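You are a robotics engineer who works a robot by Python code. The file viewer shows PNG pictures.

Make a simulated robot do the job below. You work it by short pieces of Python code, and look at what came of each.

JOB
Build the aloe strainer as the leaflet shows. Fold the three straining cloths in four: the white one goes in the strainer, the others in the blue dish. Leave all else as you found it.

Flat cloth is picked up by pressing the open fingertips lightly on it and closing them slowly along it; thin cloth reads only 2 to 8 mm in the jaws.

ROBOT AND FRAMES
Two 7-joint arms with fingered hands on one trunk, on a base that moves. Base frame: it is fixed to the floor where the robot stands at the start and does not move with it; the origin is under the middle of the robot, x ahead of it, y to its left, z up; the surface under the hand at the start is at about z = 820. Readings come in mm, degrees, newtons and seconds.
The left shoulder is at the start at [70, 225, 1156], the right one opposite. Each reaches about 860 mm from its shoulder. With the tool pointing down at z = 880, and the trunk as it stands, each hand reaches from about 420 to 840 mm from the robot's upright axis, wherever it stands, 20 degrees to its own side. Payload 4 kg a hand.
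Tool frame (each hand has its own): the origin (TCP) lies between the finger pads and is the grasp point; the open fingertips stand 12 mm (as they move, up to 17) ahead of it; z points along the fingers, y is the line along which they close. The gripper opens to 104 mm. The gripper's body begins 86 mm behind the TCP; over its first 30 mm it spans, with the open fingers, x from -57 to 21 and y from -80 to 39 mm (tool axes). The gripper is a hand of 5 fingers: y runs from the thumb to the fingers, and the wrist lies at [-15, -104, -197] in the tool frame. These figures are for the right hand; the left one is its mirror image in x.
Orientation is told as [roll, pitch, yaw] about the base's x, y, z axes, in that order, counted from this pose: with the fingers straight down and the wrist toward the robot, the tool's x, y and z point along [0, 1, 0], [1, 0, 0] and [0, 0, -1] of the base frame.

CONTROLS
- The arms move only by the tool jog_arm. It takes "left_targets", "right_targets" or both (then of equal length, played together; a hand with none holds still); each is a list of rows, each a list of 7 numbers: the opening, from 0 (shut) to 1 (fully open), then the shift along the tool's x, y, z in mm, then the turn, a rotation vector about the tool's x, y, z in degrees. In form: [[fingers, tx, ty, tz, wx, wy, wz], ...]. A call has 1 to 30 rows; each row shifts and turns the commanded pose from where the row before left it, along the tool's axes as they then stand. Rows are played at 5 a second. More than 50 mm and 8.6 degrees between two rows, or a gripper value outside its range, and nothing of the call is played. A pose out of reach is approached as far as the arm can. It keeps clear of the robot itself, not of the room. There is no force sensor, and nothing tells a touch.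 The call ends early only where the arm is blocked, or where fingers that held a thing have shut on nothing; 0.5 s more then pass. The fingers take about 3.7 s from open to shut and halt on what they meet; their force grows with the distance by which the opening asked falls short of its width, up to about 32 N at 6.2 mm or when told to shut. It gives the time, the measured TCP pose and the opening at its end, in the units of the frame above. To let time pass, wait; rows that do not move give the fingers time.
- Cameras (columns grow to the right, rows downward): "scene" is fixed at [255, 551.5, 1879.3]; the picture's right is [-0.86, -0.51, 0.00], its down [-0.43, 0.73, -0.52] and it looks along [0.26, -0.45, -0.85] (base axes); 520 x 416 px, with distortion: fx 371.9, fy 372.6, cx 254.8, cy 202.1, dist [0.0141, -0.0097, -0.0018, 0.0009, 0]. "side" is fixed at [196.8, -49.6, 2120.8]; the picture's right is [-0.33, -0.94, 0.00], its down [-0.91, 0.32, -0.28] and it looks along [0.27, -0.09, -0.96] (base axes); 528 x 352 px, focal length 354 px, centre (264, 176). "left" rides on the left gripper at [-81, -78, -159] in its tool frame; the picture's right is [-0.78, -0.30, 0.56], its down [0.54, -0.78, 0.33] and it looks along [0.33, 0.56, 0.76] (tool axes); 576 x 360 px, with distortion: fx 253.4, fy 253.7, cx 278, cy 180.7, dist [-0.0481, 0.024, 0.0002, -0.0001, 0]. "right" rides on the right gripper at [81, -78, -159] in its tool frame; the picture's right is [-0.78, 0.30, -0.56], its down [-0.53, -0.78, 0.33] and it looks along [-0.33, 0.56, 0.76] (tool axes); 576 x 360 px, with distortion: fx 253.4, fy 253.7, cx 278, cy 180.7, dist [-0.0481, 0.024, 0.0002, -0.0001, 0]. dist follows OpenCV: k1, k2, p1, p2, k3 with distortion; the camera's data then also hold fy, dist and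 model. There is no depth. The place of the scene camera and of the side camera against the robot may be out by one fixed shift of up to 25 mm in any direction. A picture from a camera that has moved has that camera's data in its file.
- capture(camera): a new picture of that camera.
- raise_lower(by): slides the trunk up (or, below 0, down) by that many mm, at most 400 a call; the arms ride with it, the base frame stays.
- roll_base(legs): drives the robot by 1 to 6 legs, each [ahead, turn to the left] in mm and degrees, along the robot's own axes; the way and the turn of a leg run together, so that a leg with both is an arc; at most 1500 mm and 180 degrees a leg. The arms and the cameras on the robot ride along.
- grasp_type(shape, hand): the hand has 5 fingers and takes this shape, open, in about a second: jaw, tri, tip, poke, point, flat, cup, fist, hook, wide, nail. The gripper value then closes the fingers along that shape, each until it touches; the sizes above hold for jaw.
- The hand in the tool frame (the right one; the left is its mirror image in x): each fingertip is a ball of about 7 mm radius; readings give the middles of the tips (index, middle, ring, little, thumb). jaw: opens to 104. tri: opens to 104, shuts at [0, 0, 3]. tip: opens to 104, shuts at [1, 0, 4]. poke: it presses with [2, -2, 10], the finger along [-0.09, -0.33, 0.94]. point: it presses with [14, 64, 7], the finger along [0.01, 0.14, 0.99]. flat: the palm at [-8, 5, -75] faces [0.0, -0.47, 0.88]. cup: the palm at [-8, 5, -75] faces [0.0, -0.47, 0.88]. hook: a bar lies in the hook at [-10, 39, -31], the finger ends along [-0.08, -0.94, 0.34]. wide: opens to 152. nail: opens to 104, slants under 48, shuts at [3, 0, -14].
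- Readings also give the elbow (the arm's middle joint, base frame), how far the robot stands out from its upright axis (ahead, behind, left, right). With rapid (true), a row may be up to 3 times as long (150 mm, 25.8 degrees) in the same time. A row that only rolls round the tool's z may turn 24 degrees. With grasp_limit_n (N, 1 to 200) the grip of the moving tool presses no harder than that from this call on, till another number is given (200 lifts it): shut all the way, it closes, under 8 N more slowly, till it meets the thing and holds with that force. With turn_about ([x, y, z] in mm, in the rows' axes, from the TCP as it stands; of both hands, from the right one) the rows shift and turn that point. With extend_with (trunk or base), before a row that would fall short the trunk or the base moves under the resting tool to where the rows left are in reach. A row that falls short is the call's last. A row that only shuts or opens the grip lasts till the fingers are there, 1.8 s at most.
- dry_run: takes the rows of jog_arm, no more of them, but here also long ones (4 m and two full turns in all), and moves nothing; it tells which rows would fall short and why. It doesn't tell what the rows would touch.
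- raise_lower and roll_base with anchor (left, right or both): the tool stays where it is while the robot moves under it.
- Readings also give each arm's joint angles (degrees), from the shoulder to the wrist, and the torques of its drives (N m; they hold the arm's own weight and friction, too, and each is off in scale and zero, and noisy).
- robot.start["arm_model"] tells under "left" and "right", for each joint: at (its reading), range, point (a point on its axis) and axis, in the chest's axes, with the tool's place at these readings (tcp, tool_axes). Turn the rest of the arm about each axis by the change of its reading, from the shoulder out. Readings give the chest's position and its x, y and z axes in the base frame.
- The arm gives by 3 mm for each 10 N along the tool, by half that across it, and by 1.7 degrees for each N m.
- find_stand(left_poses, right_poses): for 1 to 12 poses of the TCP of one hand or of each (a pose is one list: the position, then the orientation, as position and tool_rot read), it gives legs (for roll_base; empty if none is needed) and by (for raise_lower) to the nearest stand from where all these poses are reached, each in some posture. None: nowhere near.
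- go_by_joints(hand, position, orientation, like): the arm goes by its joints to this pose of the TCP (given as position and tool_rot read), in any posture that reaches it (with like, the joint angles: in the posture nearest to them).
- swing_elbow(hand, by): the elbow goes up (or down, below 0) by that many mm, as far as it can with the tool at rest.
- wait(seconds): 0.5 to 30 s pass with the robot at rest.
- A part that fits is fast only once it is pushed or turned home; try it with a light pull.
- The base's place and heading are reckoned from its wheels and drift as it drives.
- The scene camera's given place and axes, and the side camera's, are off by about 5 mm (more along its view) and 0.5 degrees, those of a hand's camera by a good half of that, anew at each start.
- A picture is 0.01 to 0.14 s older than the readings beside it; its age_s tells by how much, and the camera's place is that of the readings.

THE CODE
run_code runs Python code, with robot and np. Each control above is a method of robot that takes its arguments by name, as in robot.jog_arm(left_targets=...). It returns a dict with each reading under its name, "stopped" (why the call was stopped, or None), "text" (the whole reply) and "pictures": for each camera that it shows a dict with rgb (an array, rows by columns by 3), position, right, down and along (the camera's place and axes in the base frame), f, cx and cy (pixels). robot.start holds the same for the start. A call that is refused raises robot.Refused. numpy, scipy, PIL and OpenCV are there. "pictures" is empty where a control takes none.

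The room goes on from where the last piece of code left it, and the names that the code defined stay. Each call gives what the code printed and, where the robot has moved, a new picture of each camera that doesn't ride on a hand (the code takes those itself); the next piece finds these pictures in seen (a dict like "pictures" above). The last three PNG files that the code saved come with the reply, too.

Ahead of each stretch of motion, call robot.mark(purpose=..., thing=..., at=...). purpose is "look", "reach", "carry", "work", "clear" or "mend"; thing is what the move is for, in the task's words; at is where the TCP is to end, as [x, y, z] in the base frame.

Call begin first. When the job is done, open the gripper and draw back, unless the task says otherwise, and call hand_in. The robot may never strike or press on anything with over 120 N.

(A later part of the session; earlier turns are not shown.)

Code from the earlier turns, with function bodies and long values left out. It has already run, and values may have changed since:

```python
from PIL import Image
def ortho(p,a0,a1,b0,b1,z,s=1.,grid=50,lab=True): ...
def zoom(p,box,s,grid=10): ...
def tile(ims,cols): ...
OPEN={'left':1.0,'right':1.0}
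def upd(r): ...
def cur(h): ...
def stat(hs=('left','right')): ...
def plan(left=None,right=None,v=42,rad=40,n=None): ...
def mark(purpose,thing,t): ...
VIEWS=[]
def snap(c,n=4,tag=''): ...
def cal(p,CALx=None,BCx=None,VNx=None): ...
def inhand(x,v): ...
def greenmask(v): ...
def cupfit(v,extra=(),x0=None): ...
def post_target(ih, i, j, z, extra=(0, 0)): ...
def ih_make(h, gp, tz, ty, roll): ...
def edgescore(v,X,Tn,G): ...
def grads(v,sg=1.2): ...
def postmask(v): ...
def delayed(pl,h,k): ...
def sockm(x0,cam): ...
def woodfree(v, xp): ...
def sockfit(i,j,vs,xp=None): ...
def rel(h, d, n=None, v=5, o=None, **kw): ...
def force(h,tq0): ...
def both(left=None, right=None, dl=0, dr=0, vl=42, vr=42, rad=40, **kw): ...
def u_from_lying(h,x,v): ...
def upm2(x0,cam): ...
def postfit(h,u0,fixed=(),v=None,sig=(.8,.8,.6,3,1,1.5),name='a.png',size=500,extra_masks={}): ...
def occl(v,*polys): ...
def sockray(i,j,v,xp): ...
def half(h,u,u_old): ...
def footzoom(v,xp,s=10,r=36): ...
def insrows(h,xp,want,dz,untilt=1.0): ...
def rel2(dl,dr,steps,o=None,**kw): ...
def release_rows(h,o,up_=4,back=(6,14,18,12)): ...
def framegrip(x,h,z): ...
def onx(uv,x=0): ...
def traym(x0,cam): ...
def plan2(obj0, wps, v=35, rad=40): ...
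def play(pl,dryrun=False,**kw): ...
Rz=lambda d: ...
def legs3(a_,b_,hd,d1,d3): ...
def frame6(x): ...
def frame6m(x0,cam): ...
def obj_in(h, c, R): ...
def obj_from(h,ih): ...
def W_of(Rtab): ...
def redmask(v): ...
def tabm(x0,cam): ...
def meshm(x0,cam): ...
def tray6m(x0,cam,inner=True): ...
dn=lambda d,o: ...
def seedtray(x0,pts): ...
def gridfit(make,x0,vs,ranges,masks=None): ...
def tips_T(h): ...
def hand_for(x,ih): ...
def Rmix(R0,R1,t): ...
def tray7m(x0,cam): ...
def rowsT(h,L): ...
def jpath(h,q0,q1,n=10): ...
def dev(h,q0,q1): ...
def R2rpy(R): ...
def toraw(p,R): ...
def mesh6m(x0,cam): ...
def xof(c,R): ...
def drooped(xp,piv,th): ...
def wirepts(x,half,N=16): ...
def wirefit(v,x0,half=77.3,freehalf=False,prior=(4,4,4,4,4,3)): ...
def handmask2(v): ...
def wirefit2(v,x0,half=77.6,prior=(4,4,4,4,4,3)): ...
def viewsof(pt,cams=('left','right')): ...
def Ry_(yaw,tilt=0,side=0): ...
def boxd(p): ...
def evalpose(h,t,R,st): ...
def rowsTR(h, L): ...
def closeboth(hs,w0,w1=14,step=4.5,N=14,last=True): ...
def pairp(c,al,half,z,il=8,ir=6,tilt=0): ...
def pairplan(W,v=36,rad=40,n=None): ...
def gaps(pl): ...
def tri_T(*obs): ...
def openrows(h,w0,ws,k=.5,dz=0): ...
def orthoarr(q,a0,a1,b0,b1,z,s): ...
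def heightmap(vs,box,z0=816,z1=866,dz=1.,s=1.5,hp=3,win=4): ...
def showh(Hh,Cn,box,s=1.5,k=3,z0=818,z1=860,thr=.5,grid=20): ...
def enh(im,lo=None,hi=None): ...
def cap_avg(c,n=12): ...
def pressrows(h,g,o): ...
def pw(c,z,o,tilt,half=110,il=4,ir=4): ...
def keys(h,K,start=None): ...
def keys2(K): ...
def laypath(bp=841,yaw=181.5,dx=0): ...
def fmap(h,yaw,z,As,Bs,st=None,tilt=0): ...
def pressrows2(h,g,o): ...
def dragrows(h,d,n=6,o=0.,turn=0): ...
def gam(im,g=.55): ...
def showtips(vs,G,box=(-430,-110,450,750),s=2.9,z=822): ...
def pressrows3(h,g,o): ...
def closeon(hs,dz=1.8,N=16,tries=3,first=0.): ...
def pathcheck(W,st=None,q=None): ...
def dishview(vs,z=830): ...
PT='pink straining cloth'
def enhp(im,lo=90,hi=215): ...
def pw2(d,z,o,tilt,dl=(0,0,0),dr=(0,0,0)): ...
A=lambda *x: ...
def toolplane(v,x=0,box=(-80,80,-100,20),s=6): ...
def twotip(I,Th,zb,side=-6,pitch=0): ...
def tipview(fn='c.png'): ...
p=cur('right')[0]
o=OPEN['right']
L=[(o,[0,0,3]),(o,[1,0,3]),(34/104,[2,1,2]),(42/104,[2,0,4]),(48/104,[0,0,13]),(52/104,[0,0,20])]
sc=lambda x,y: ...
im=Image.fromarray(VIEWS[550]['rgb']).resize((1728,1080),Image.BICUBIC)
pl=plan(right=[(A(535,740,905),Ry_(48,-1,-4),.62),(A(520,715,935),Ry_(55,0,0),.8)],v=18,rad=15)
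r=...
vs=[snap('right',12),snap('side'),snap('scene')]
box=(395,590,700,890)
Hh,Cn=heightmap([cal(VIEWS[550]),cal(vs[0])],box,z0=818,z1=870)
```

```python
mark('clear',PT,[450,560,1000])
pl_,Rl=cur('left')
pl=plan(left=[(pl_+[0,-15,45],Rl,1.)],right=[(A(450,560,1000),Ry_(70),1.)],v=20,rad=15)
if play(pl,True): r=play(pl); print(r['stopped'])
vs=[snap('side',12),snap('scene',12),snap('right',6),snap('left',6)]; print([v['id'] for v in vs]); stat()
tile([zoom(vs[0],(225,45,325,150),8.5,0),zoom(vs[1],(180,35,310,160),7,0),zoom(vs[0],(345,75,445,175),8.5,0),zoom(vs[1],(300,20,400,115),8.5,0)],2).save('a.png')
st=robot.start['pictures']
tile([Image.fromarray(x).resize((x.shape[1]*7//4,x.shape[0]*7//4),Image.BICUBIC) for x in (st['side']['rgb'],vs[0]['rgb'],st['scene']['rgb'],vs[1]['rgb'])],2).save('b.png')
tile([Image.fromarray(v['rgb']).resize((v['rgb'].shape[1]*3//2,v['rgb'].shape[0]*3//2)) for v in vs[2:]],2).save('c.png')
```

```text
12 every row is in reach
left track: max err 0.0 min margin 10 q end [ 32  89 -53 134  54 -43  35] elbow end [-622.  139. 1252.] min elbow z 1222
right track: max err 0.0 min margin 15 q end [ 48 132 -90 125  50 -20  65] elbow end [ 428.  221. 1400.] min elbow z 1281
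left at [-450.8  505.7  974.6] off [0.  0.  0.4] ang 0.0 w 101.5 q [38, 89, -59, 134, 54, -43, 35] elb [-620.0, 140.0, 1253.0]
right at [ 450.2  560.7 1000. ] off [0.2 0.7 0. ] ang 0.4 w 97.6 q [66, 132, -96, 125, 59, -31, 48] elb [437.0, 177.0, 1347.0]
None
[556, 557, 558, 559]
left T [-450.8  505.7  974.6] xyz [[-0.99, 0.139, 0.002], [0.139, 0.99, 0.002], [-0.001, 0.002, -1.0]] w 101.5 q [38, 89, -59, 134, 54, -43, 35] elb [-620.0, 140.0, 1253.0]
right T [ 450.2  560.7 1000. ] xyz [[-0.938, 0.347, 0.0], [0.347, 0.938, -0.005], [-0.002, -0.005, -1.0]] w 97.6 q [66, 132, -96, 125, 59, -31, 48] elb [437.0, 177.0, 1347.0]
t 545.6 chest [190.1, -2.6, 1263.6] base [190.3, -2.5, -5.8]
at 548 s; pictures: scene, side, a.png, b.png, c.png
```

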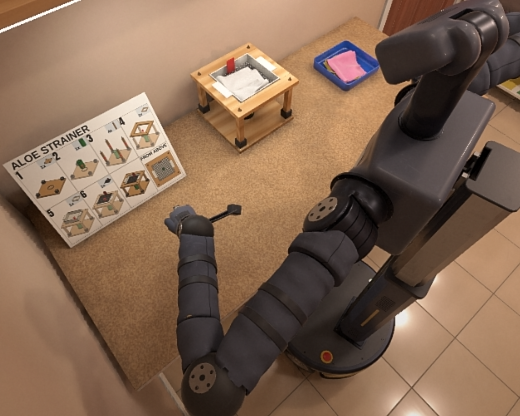

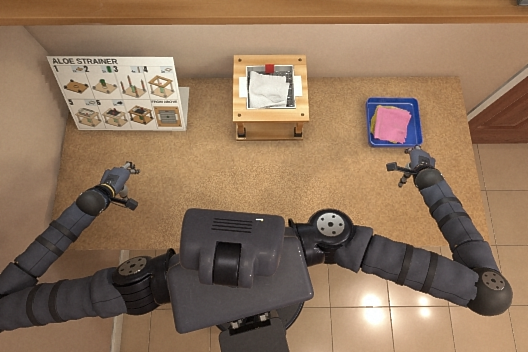

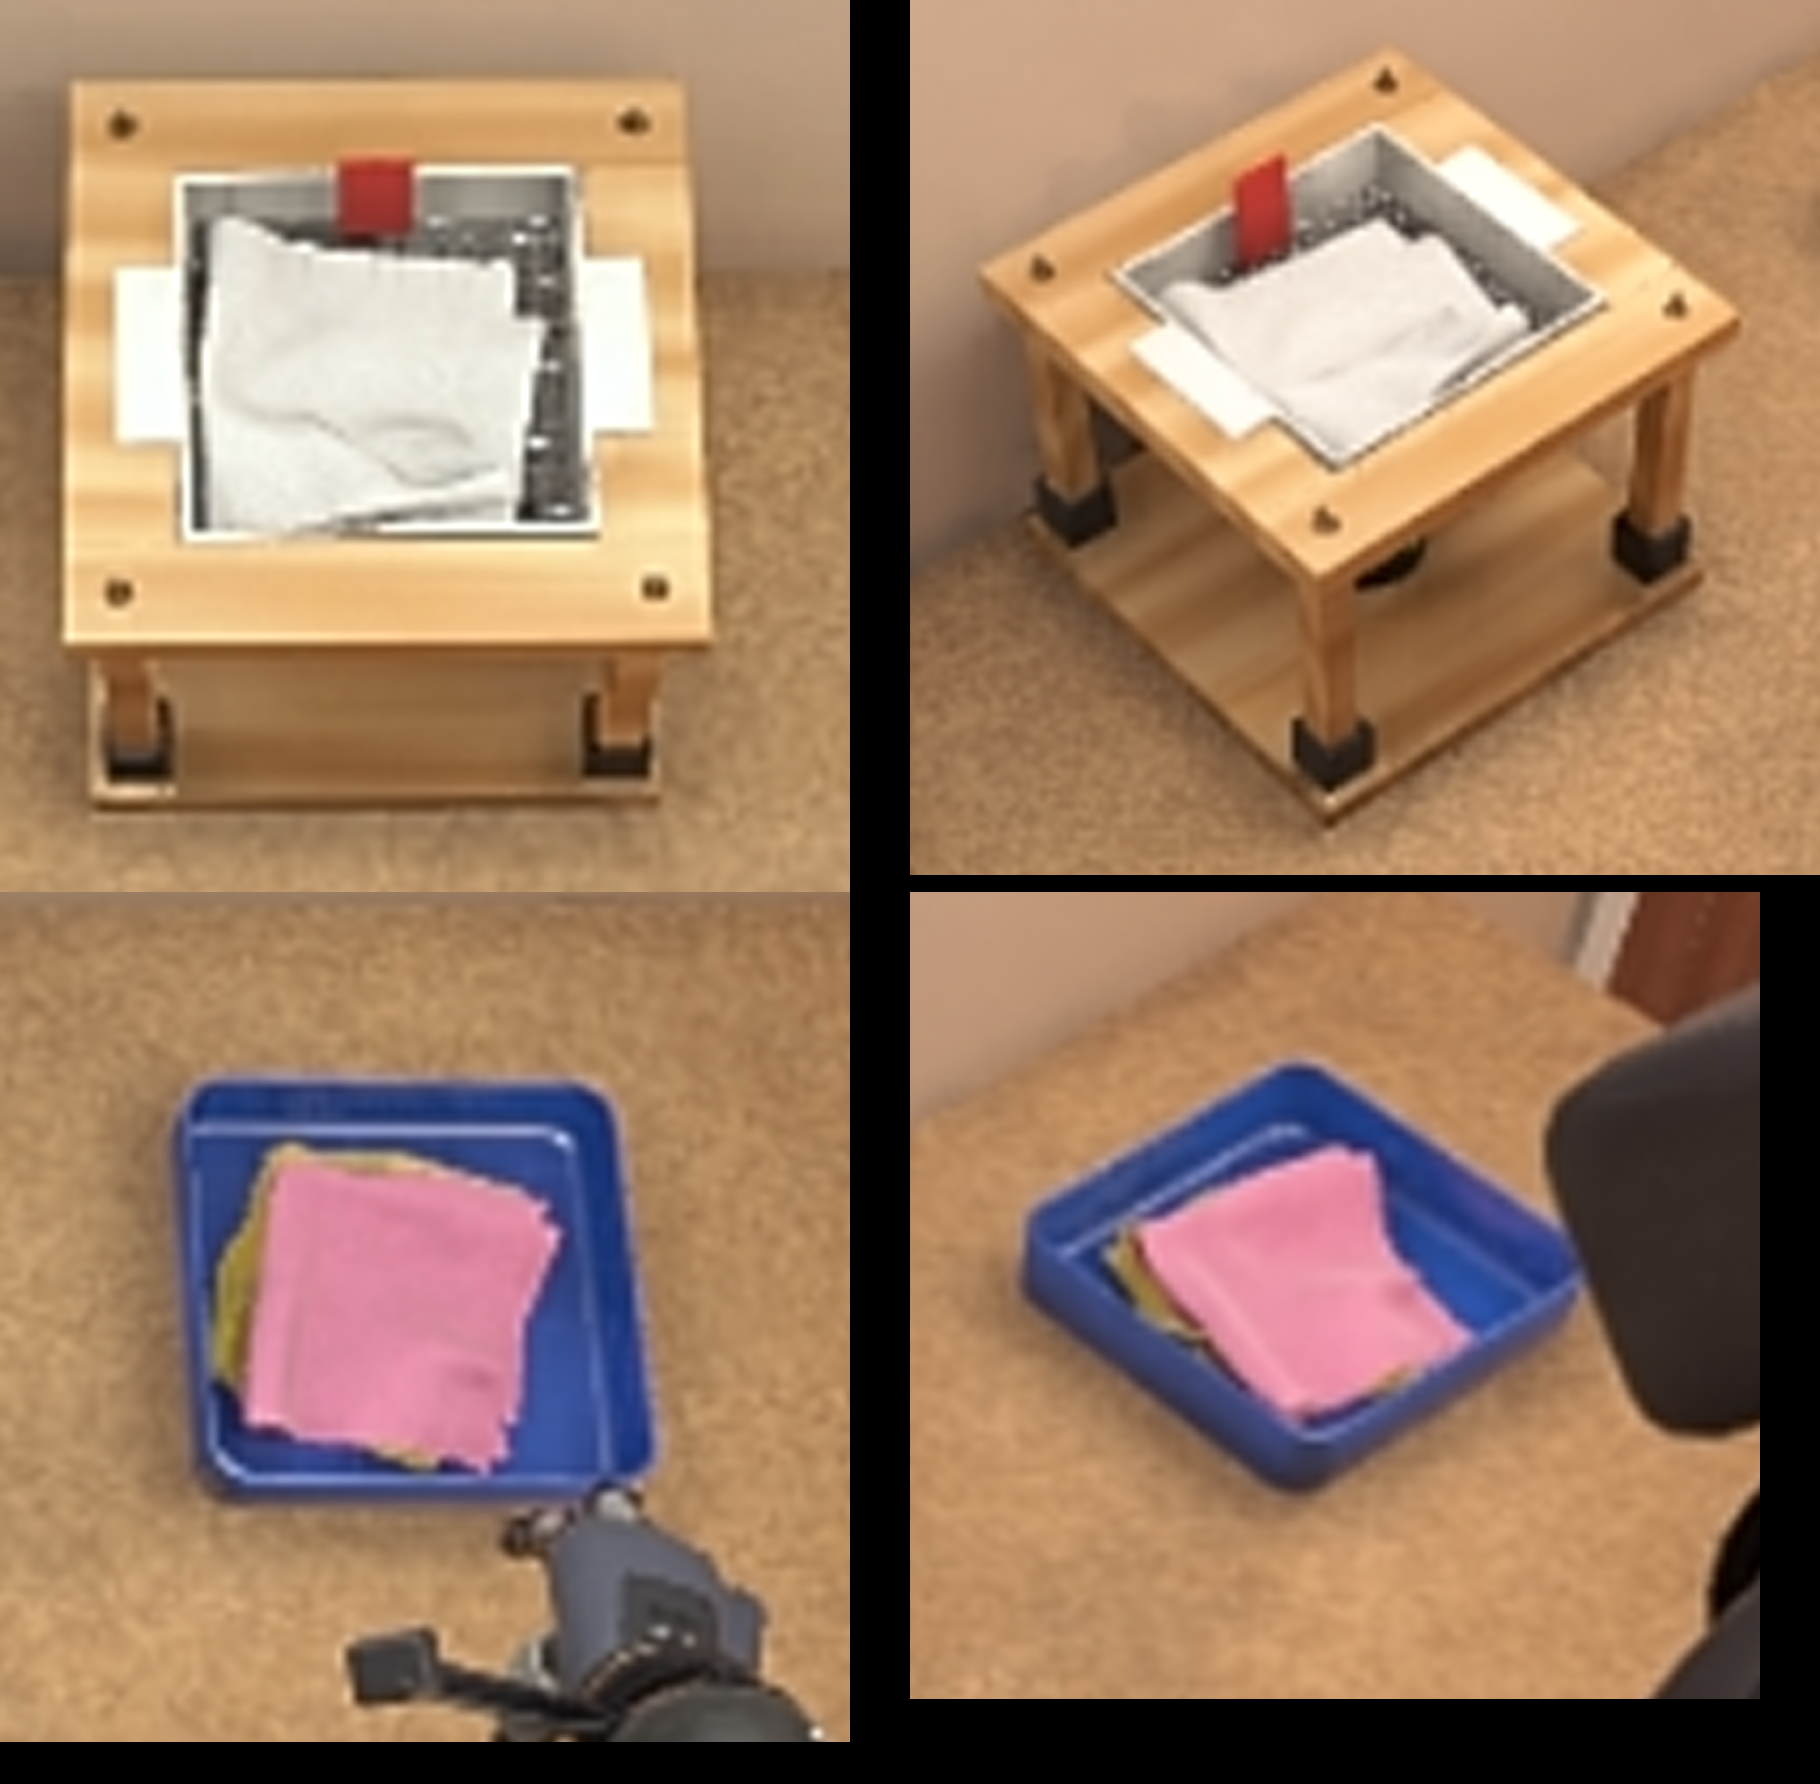

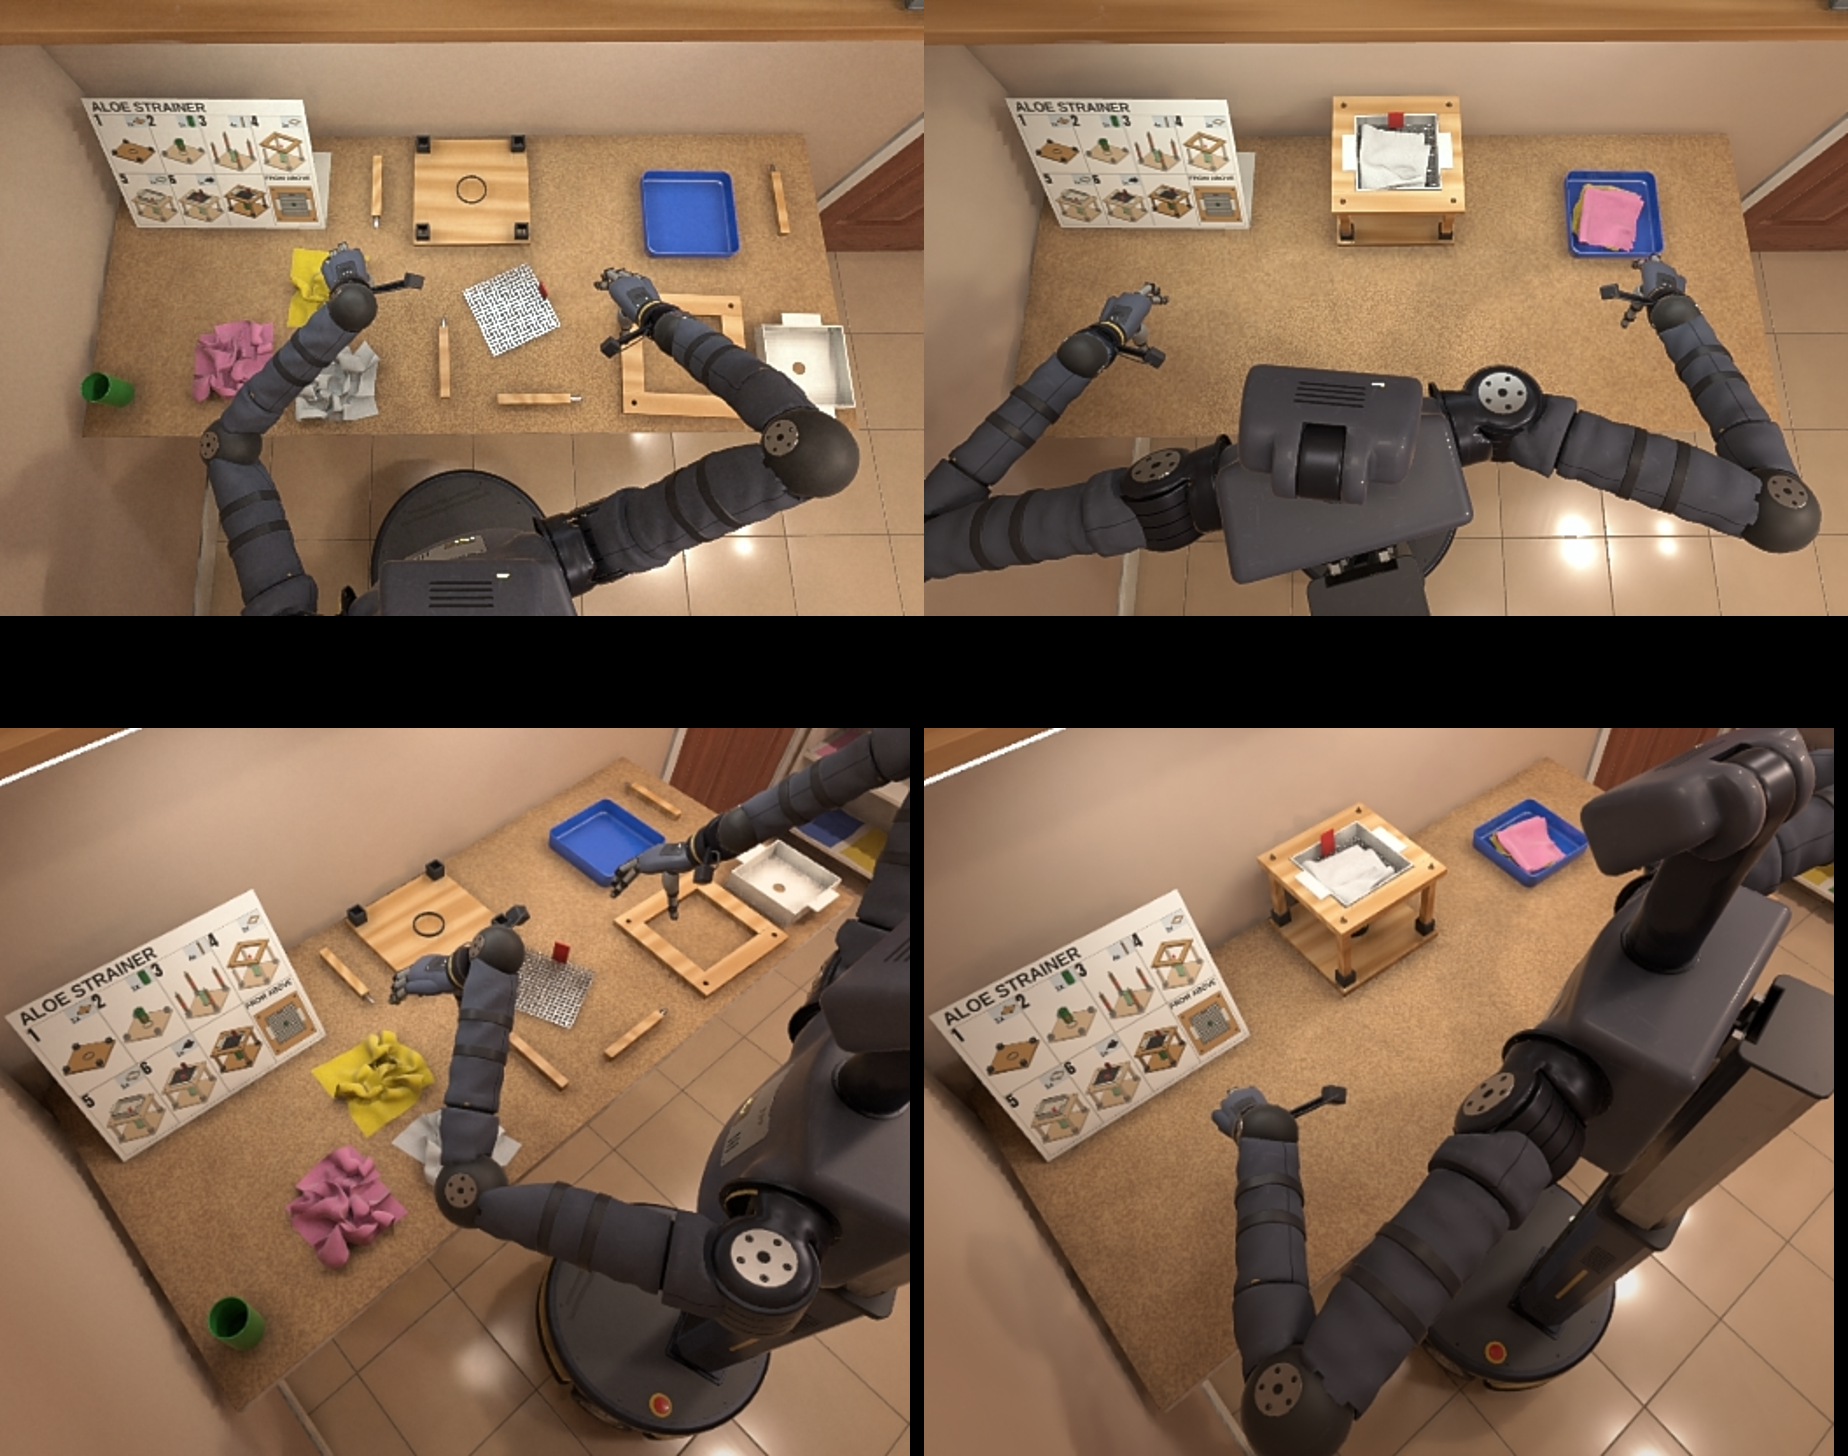

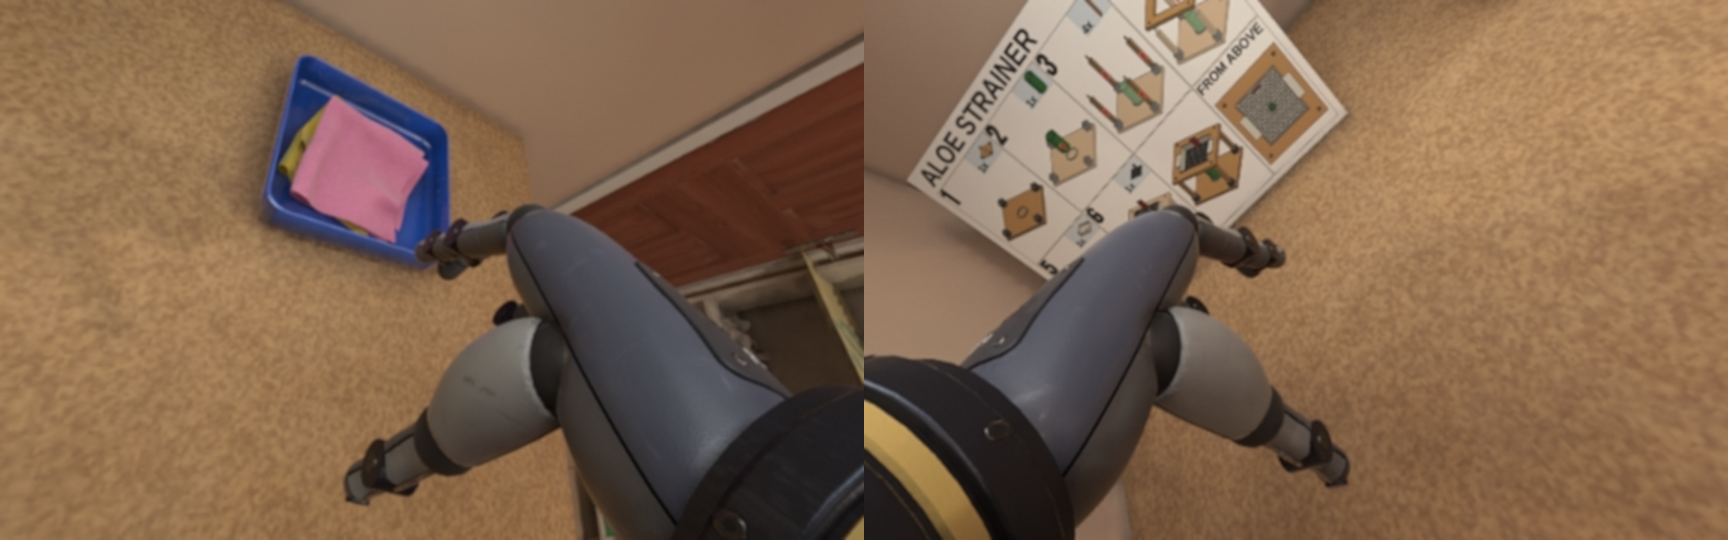

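Request:
hand_in()

```text
Handed in.
```

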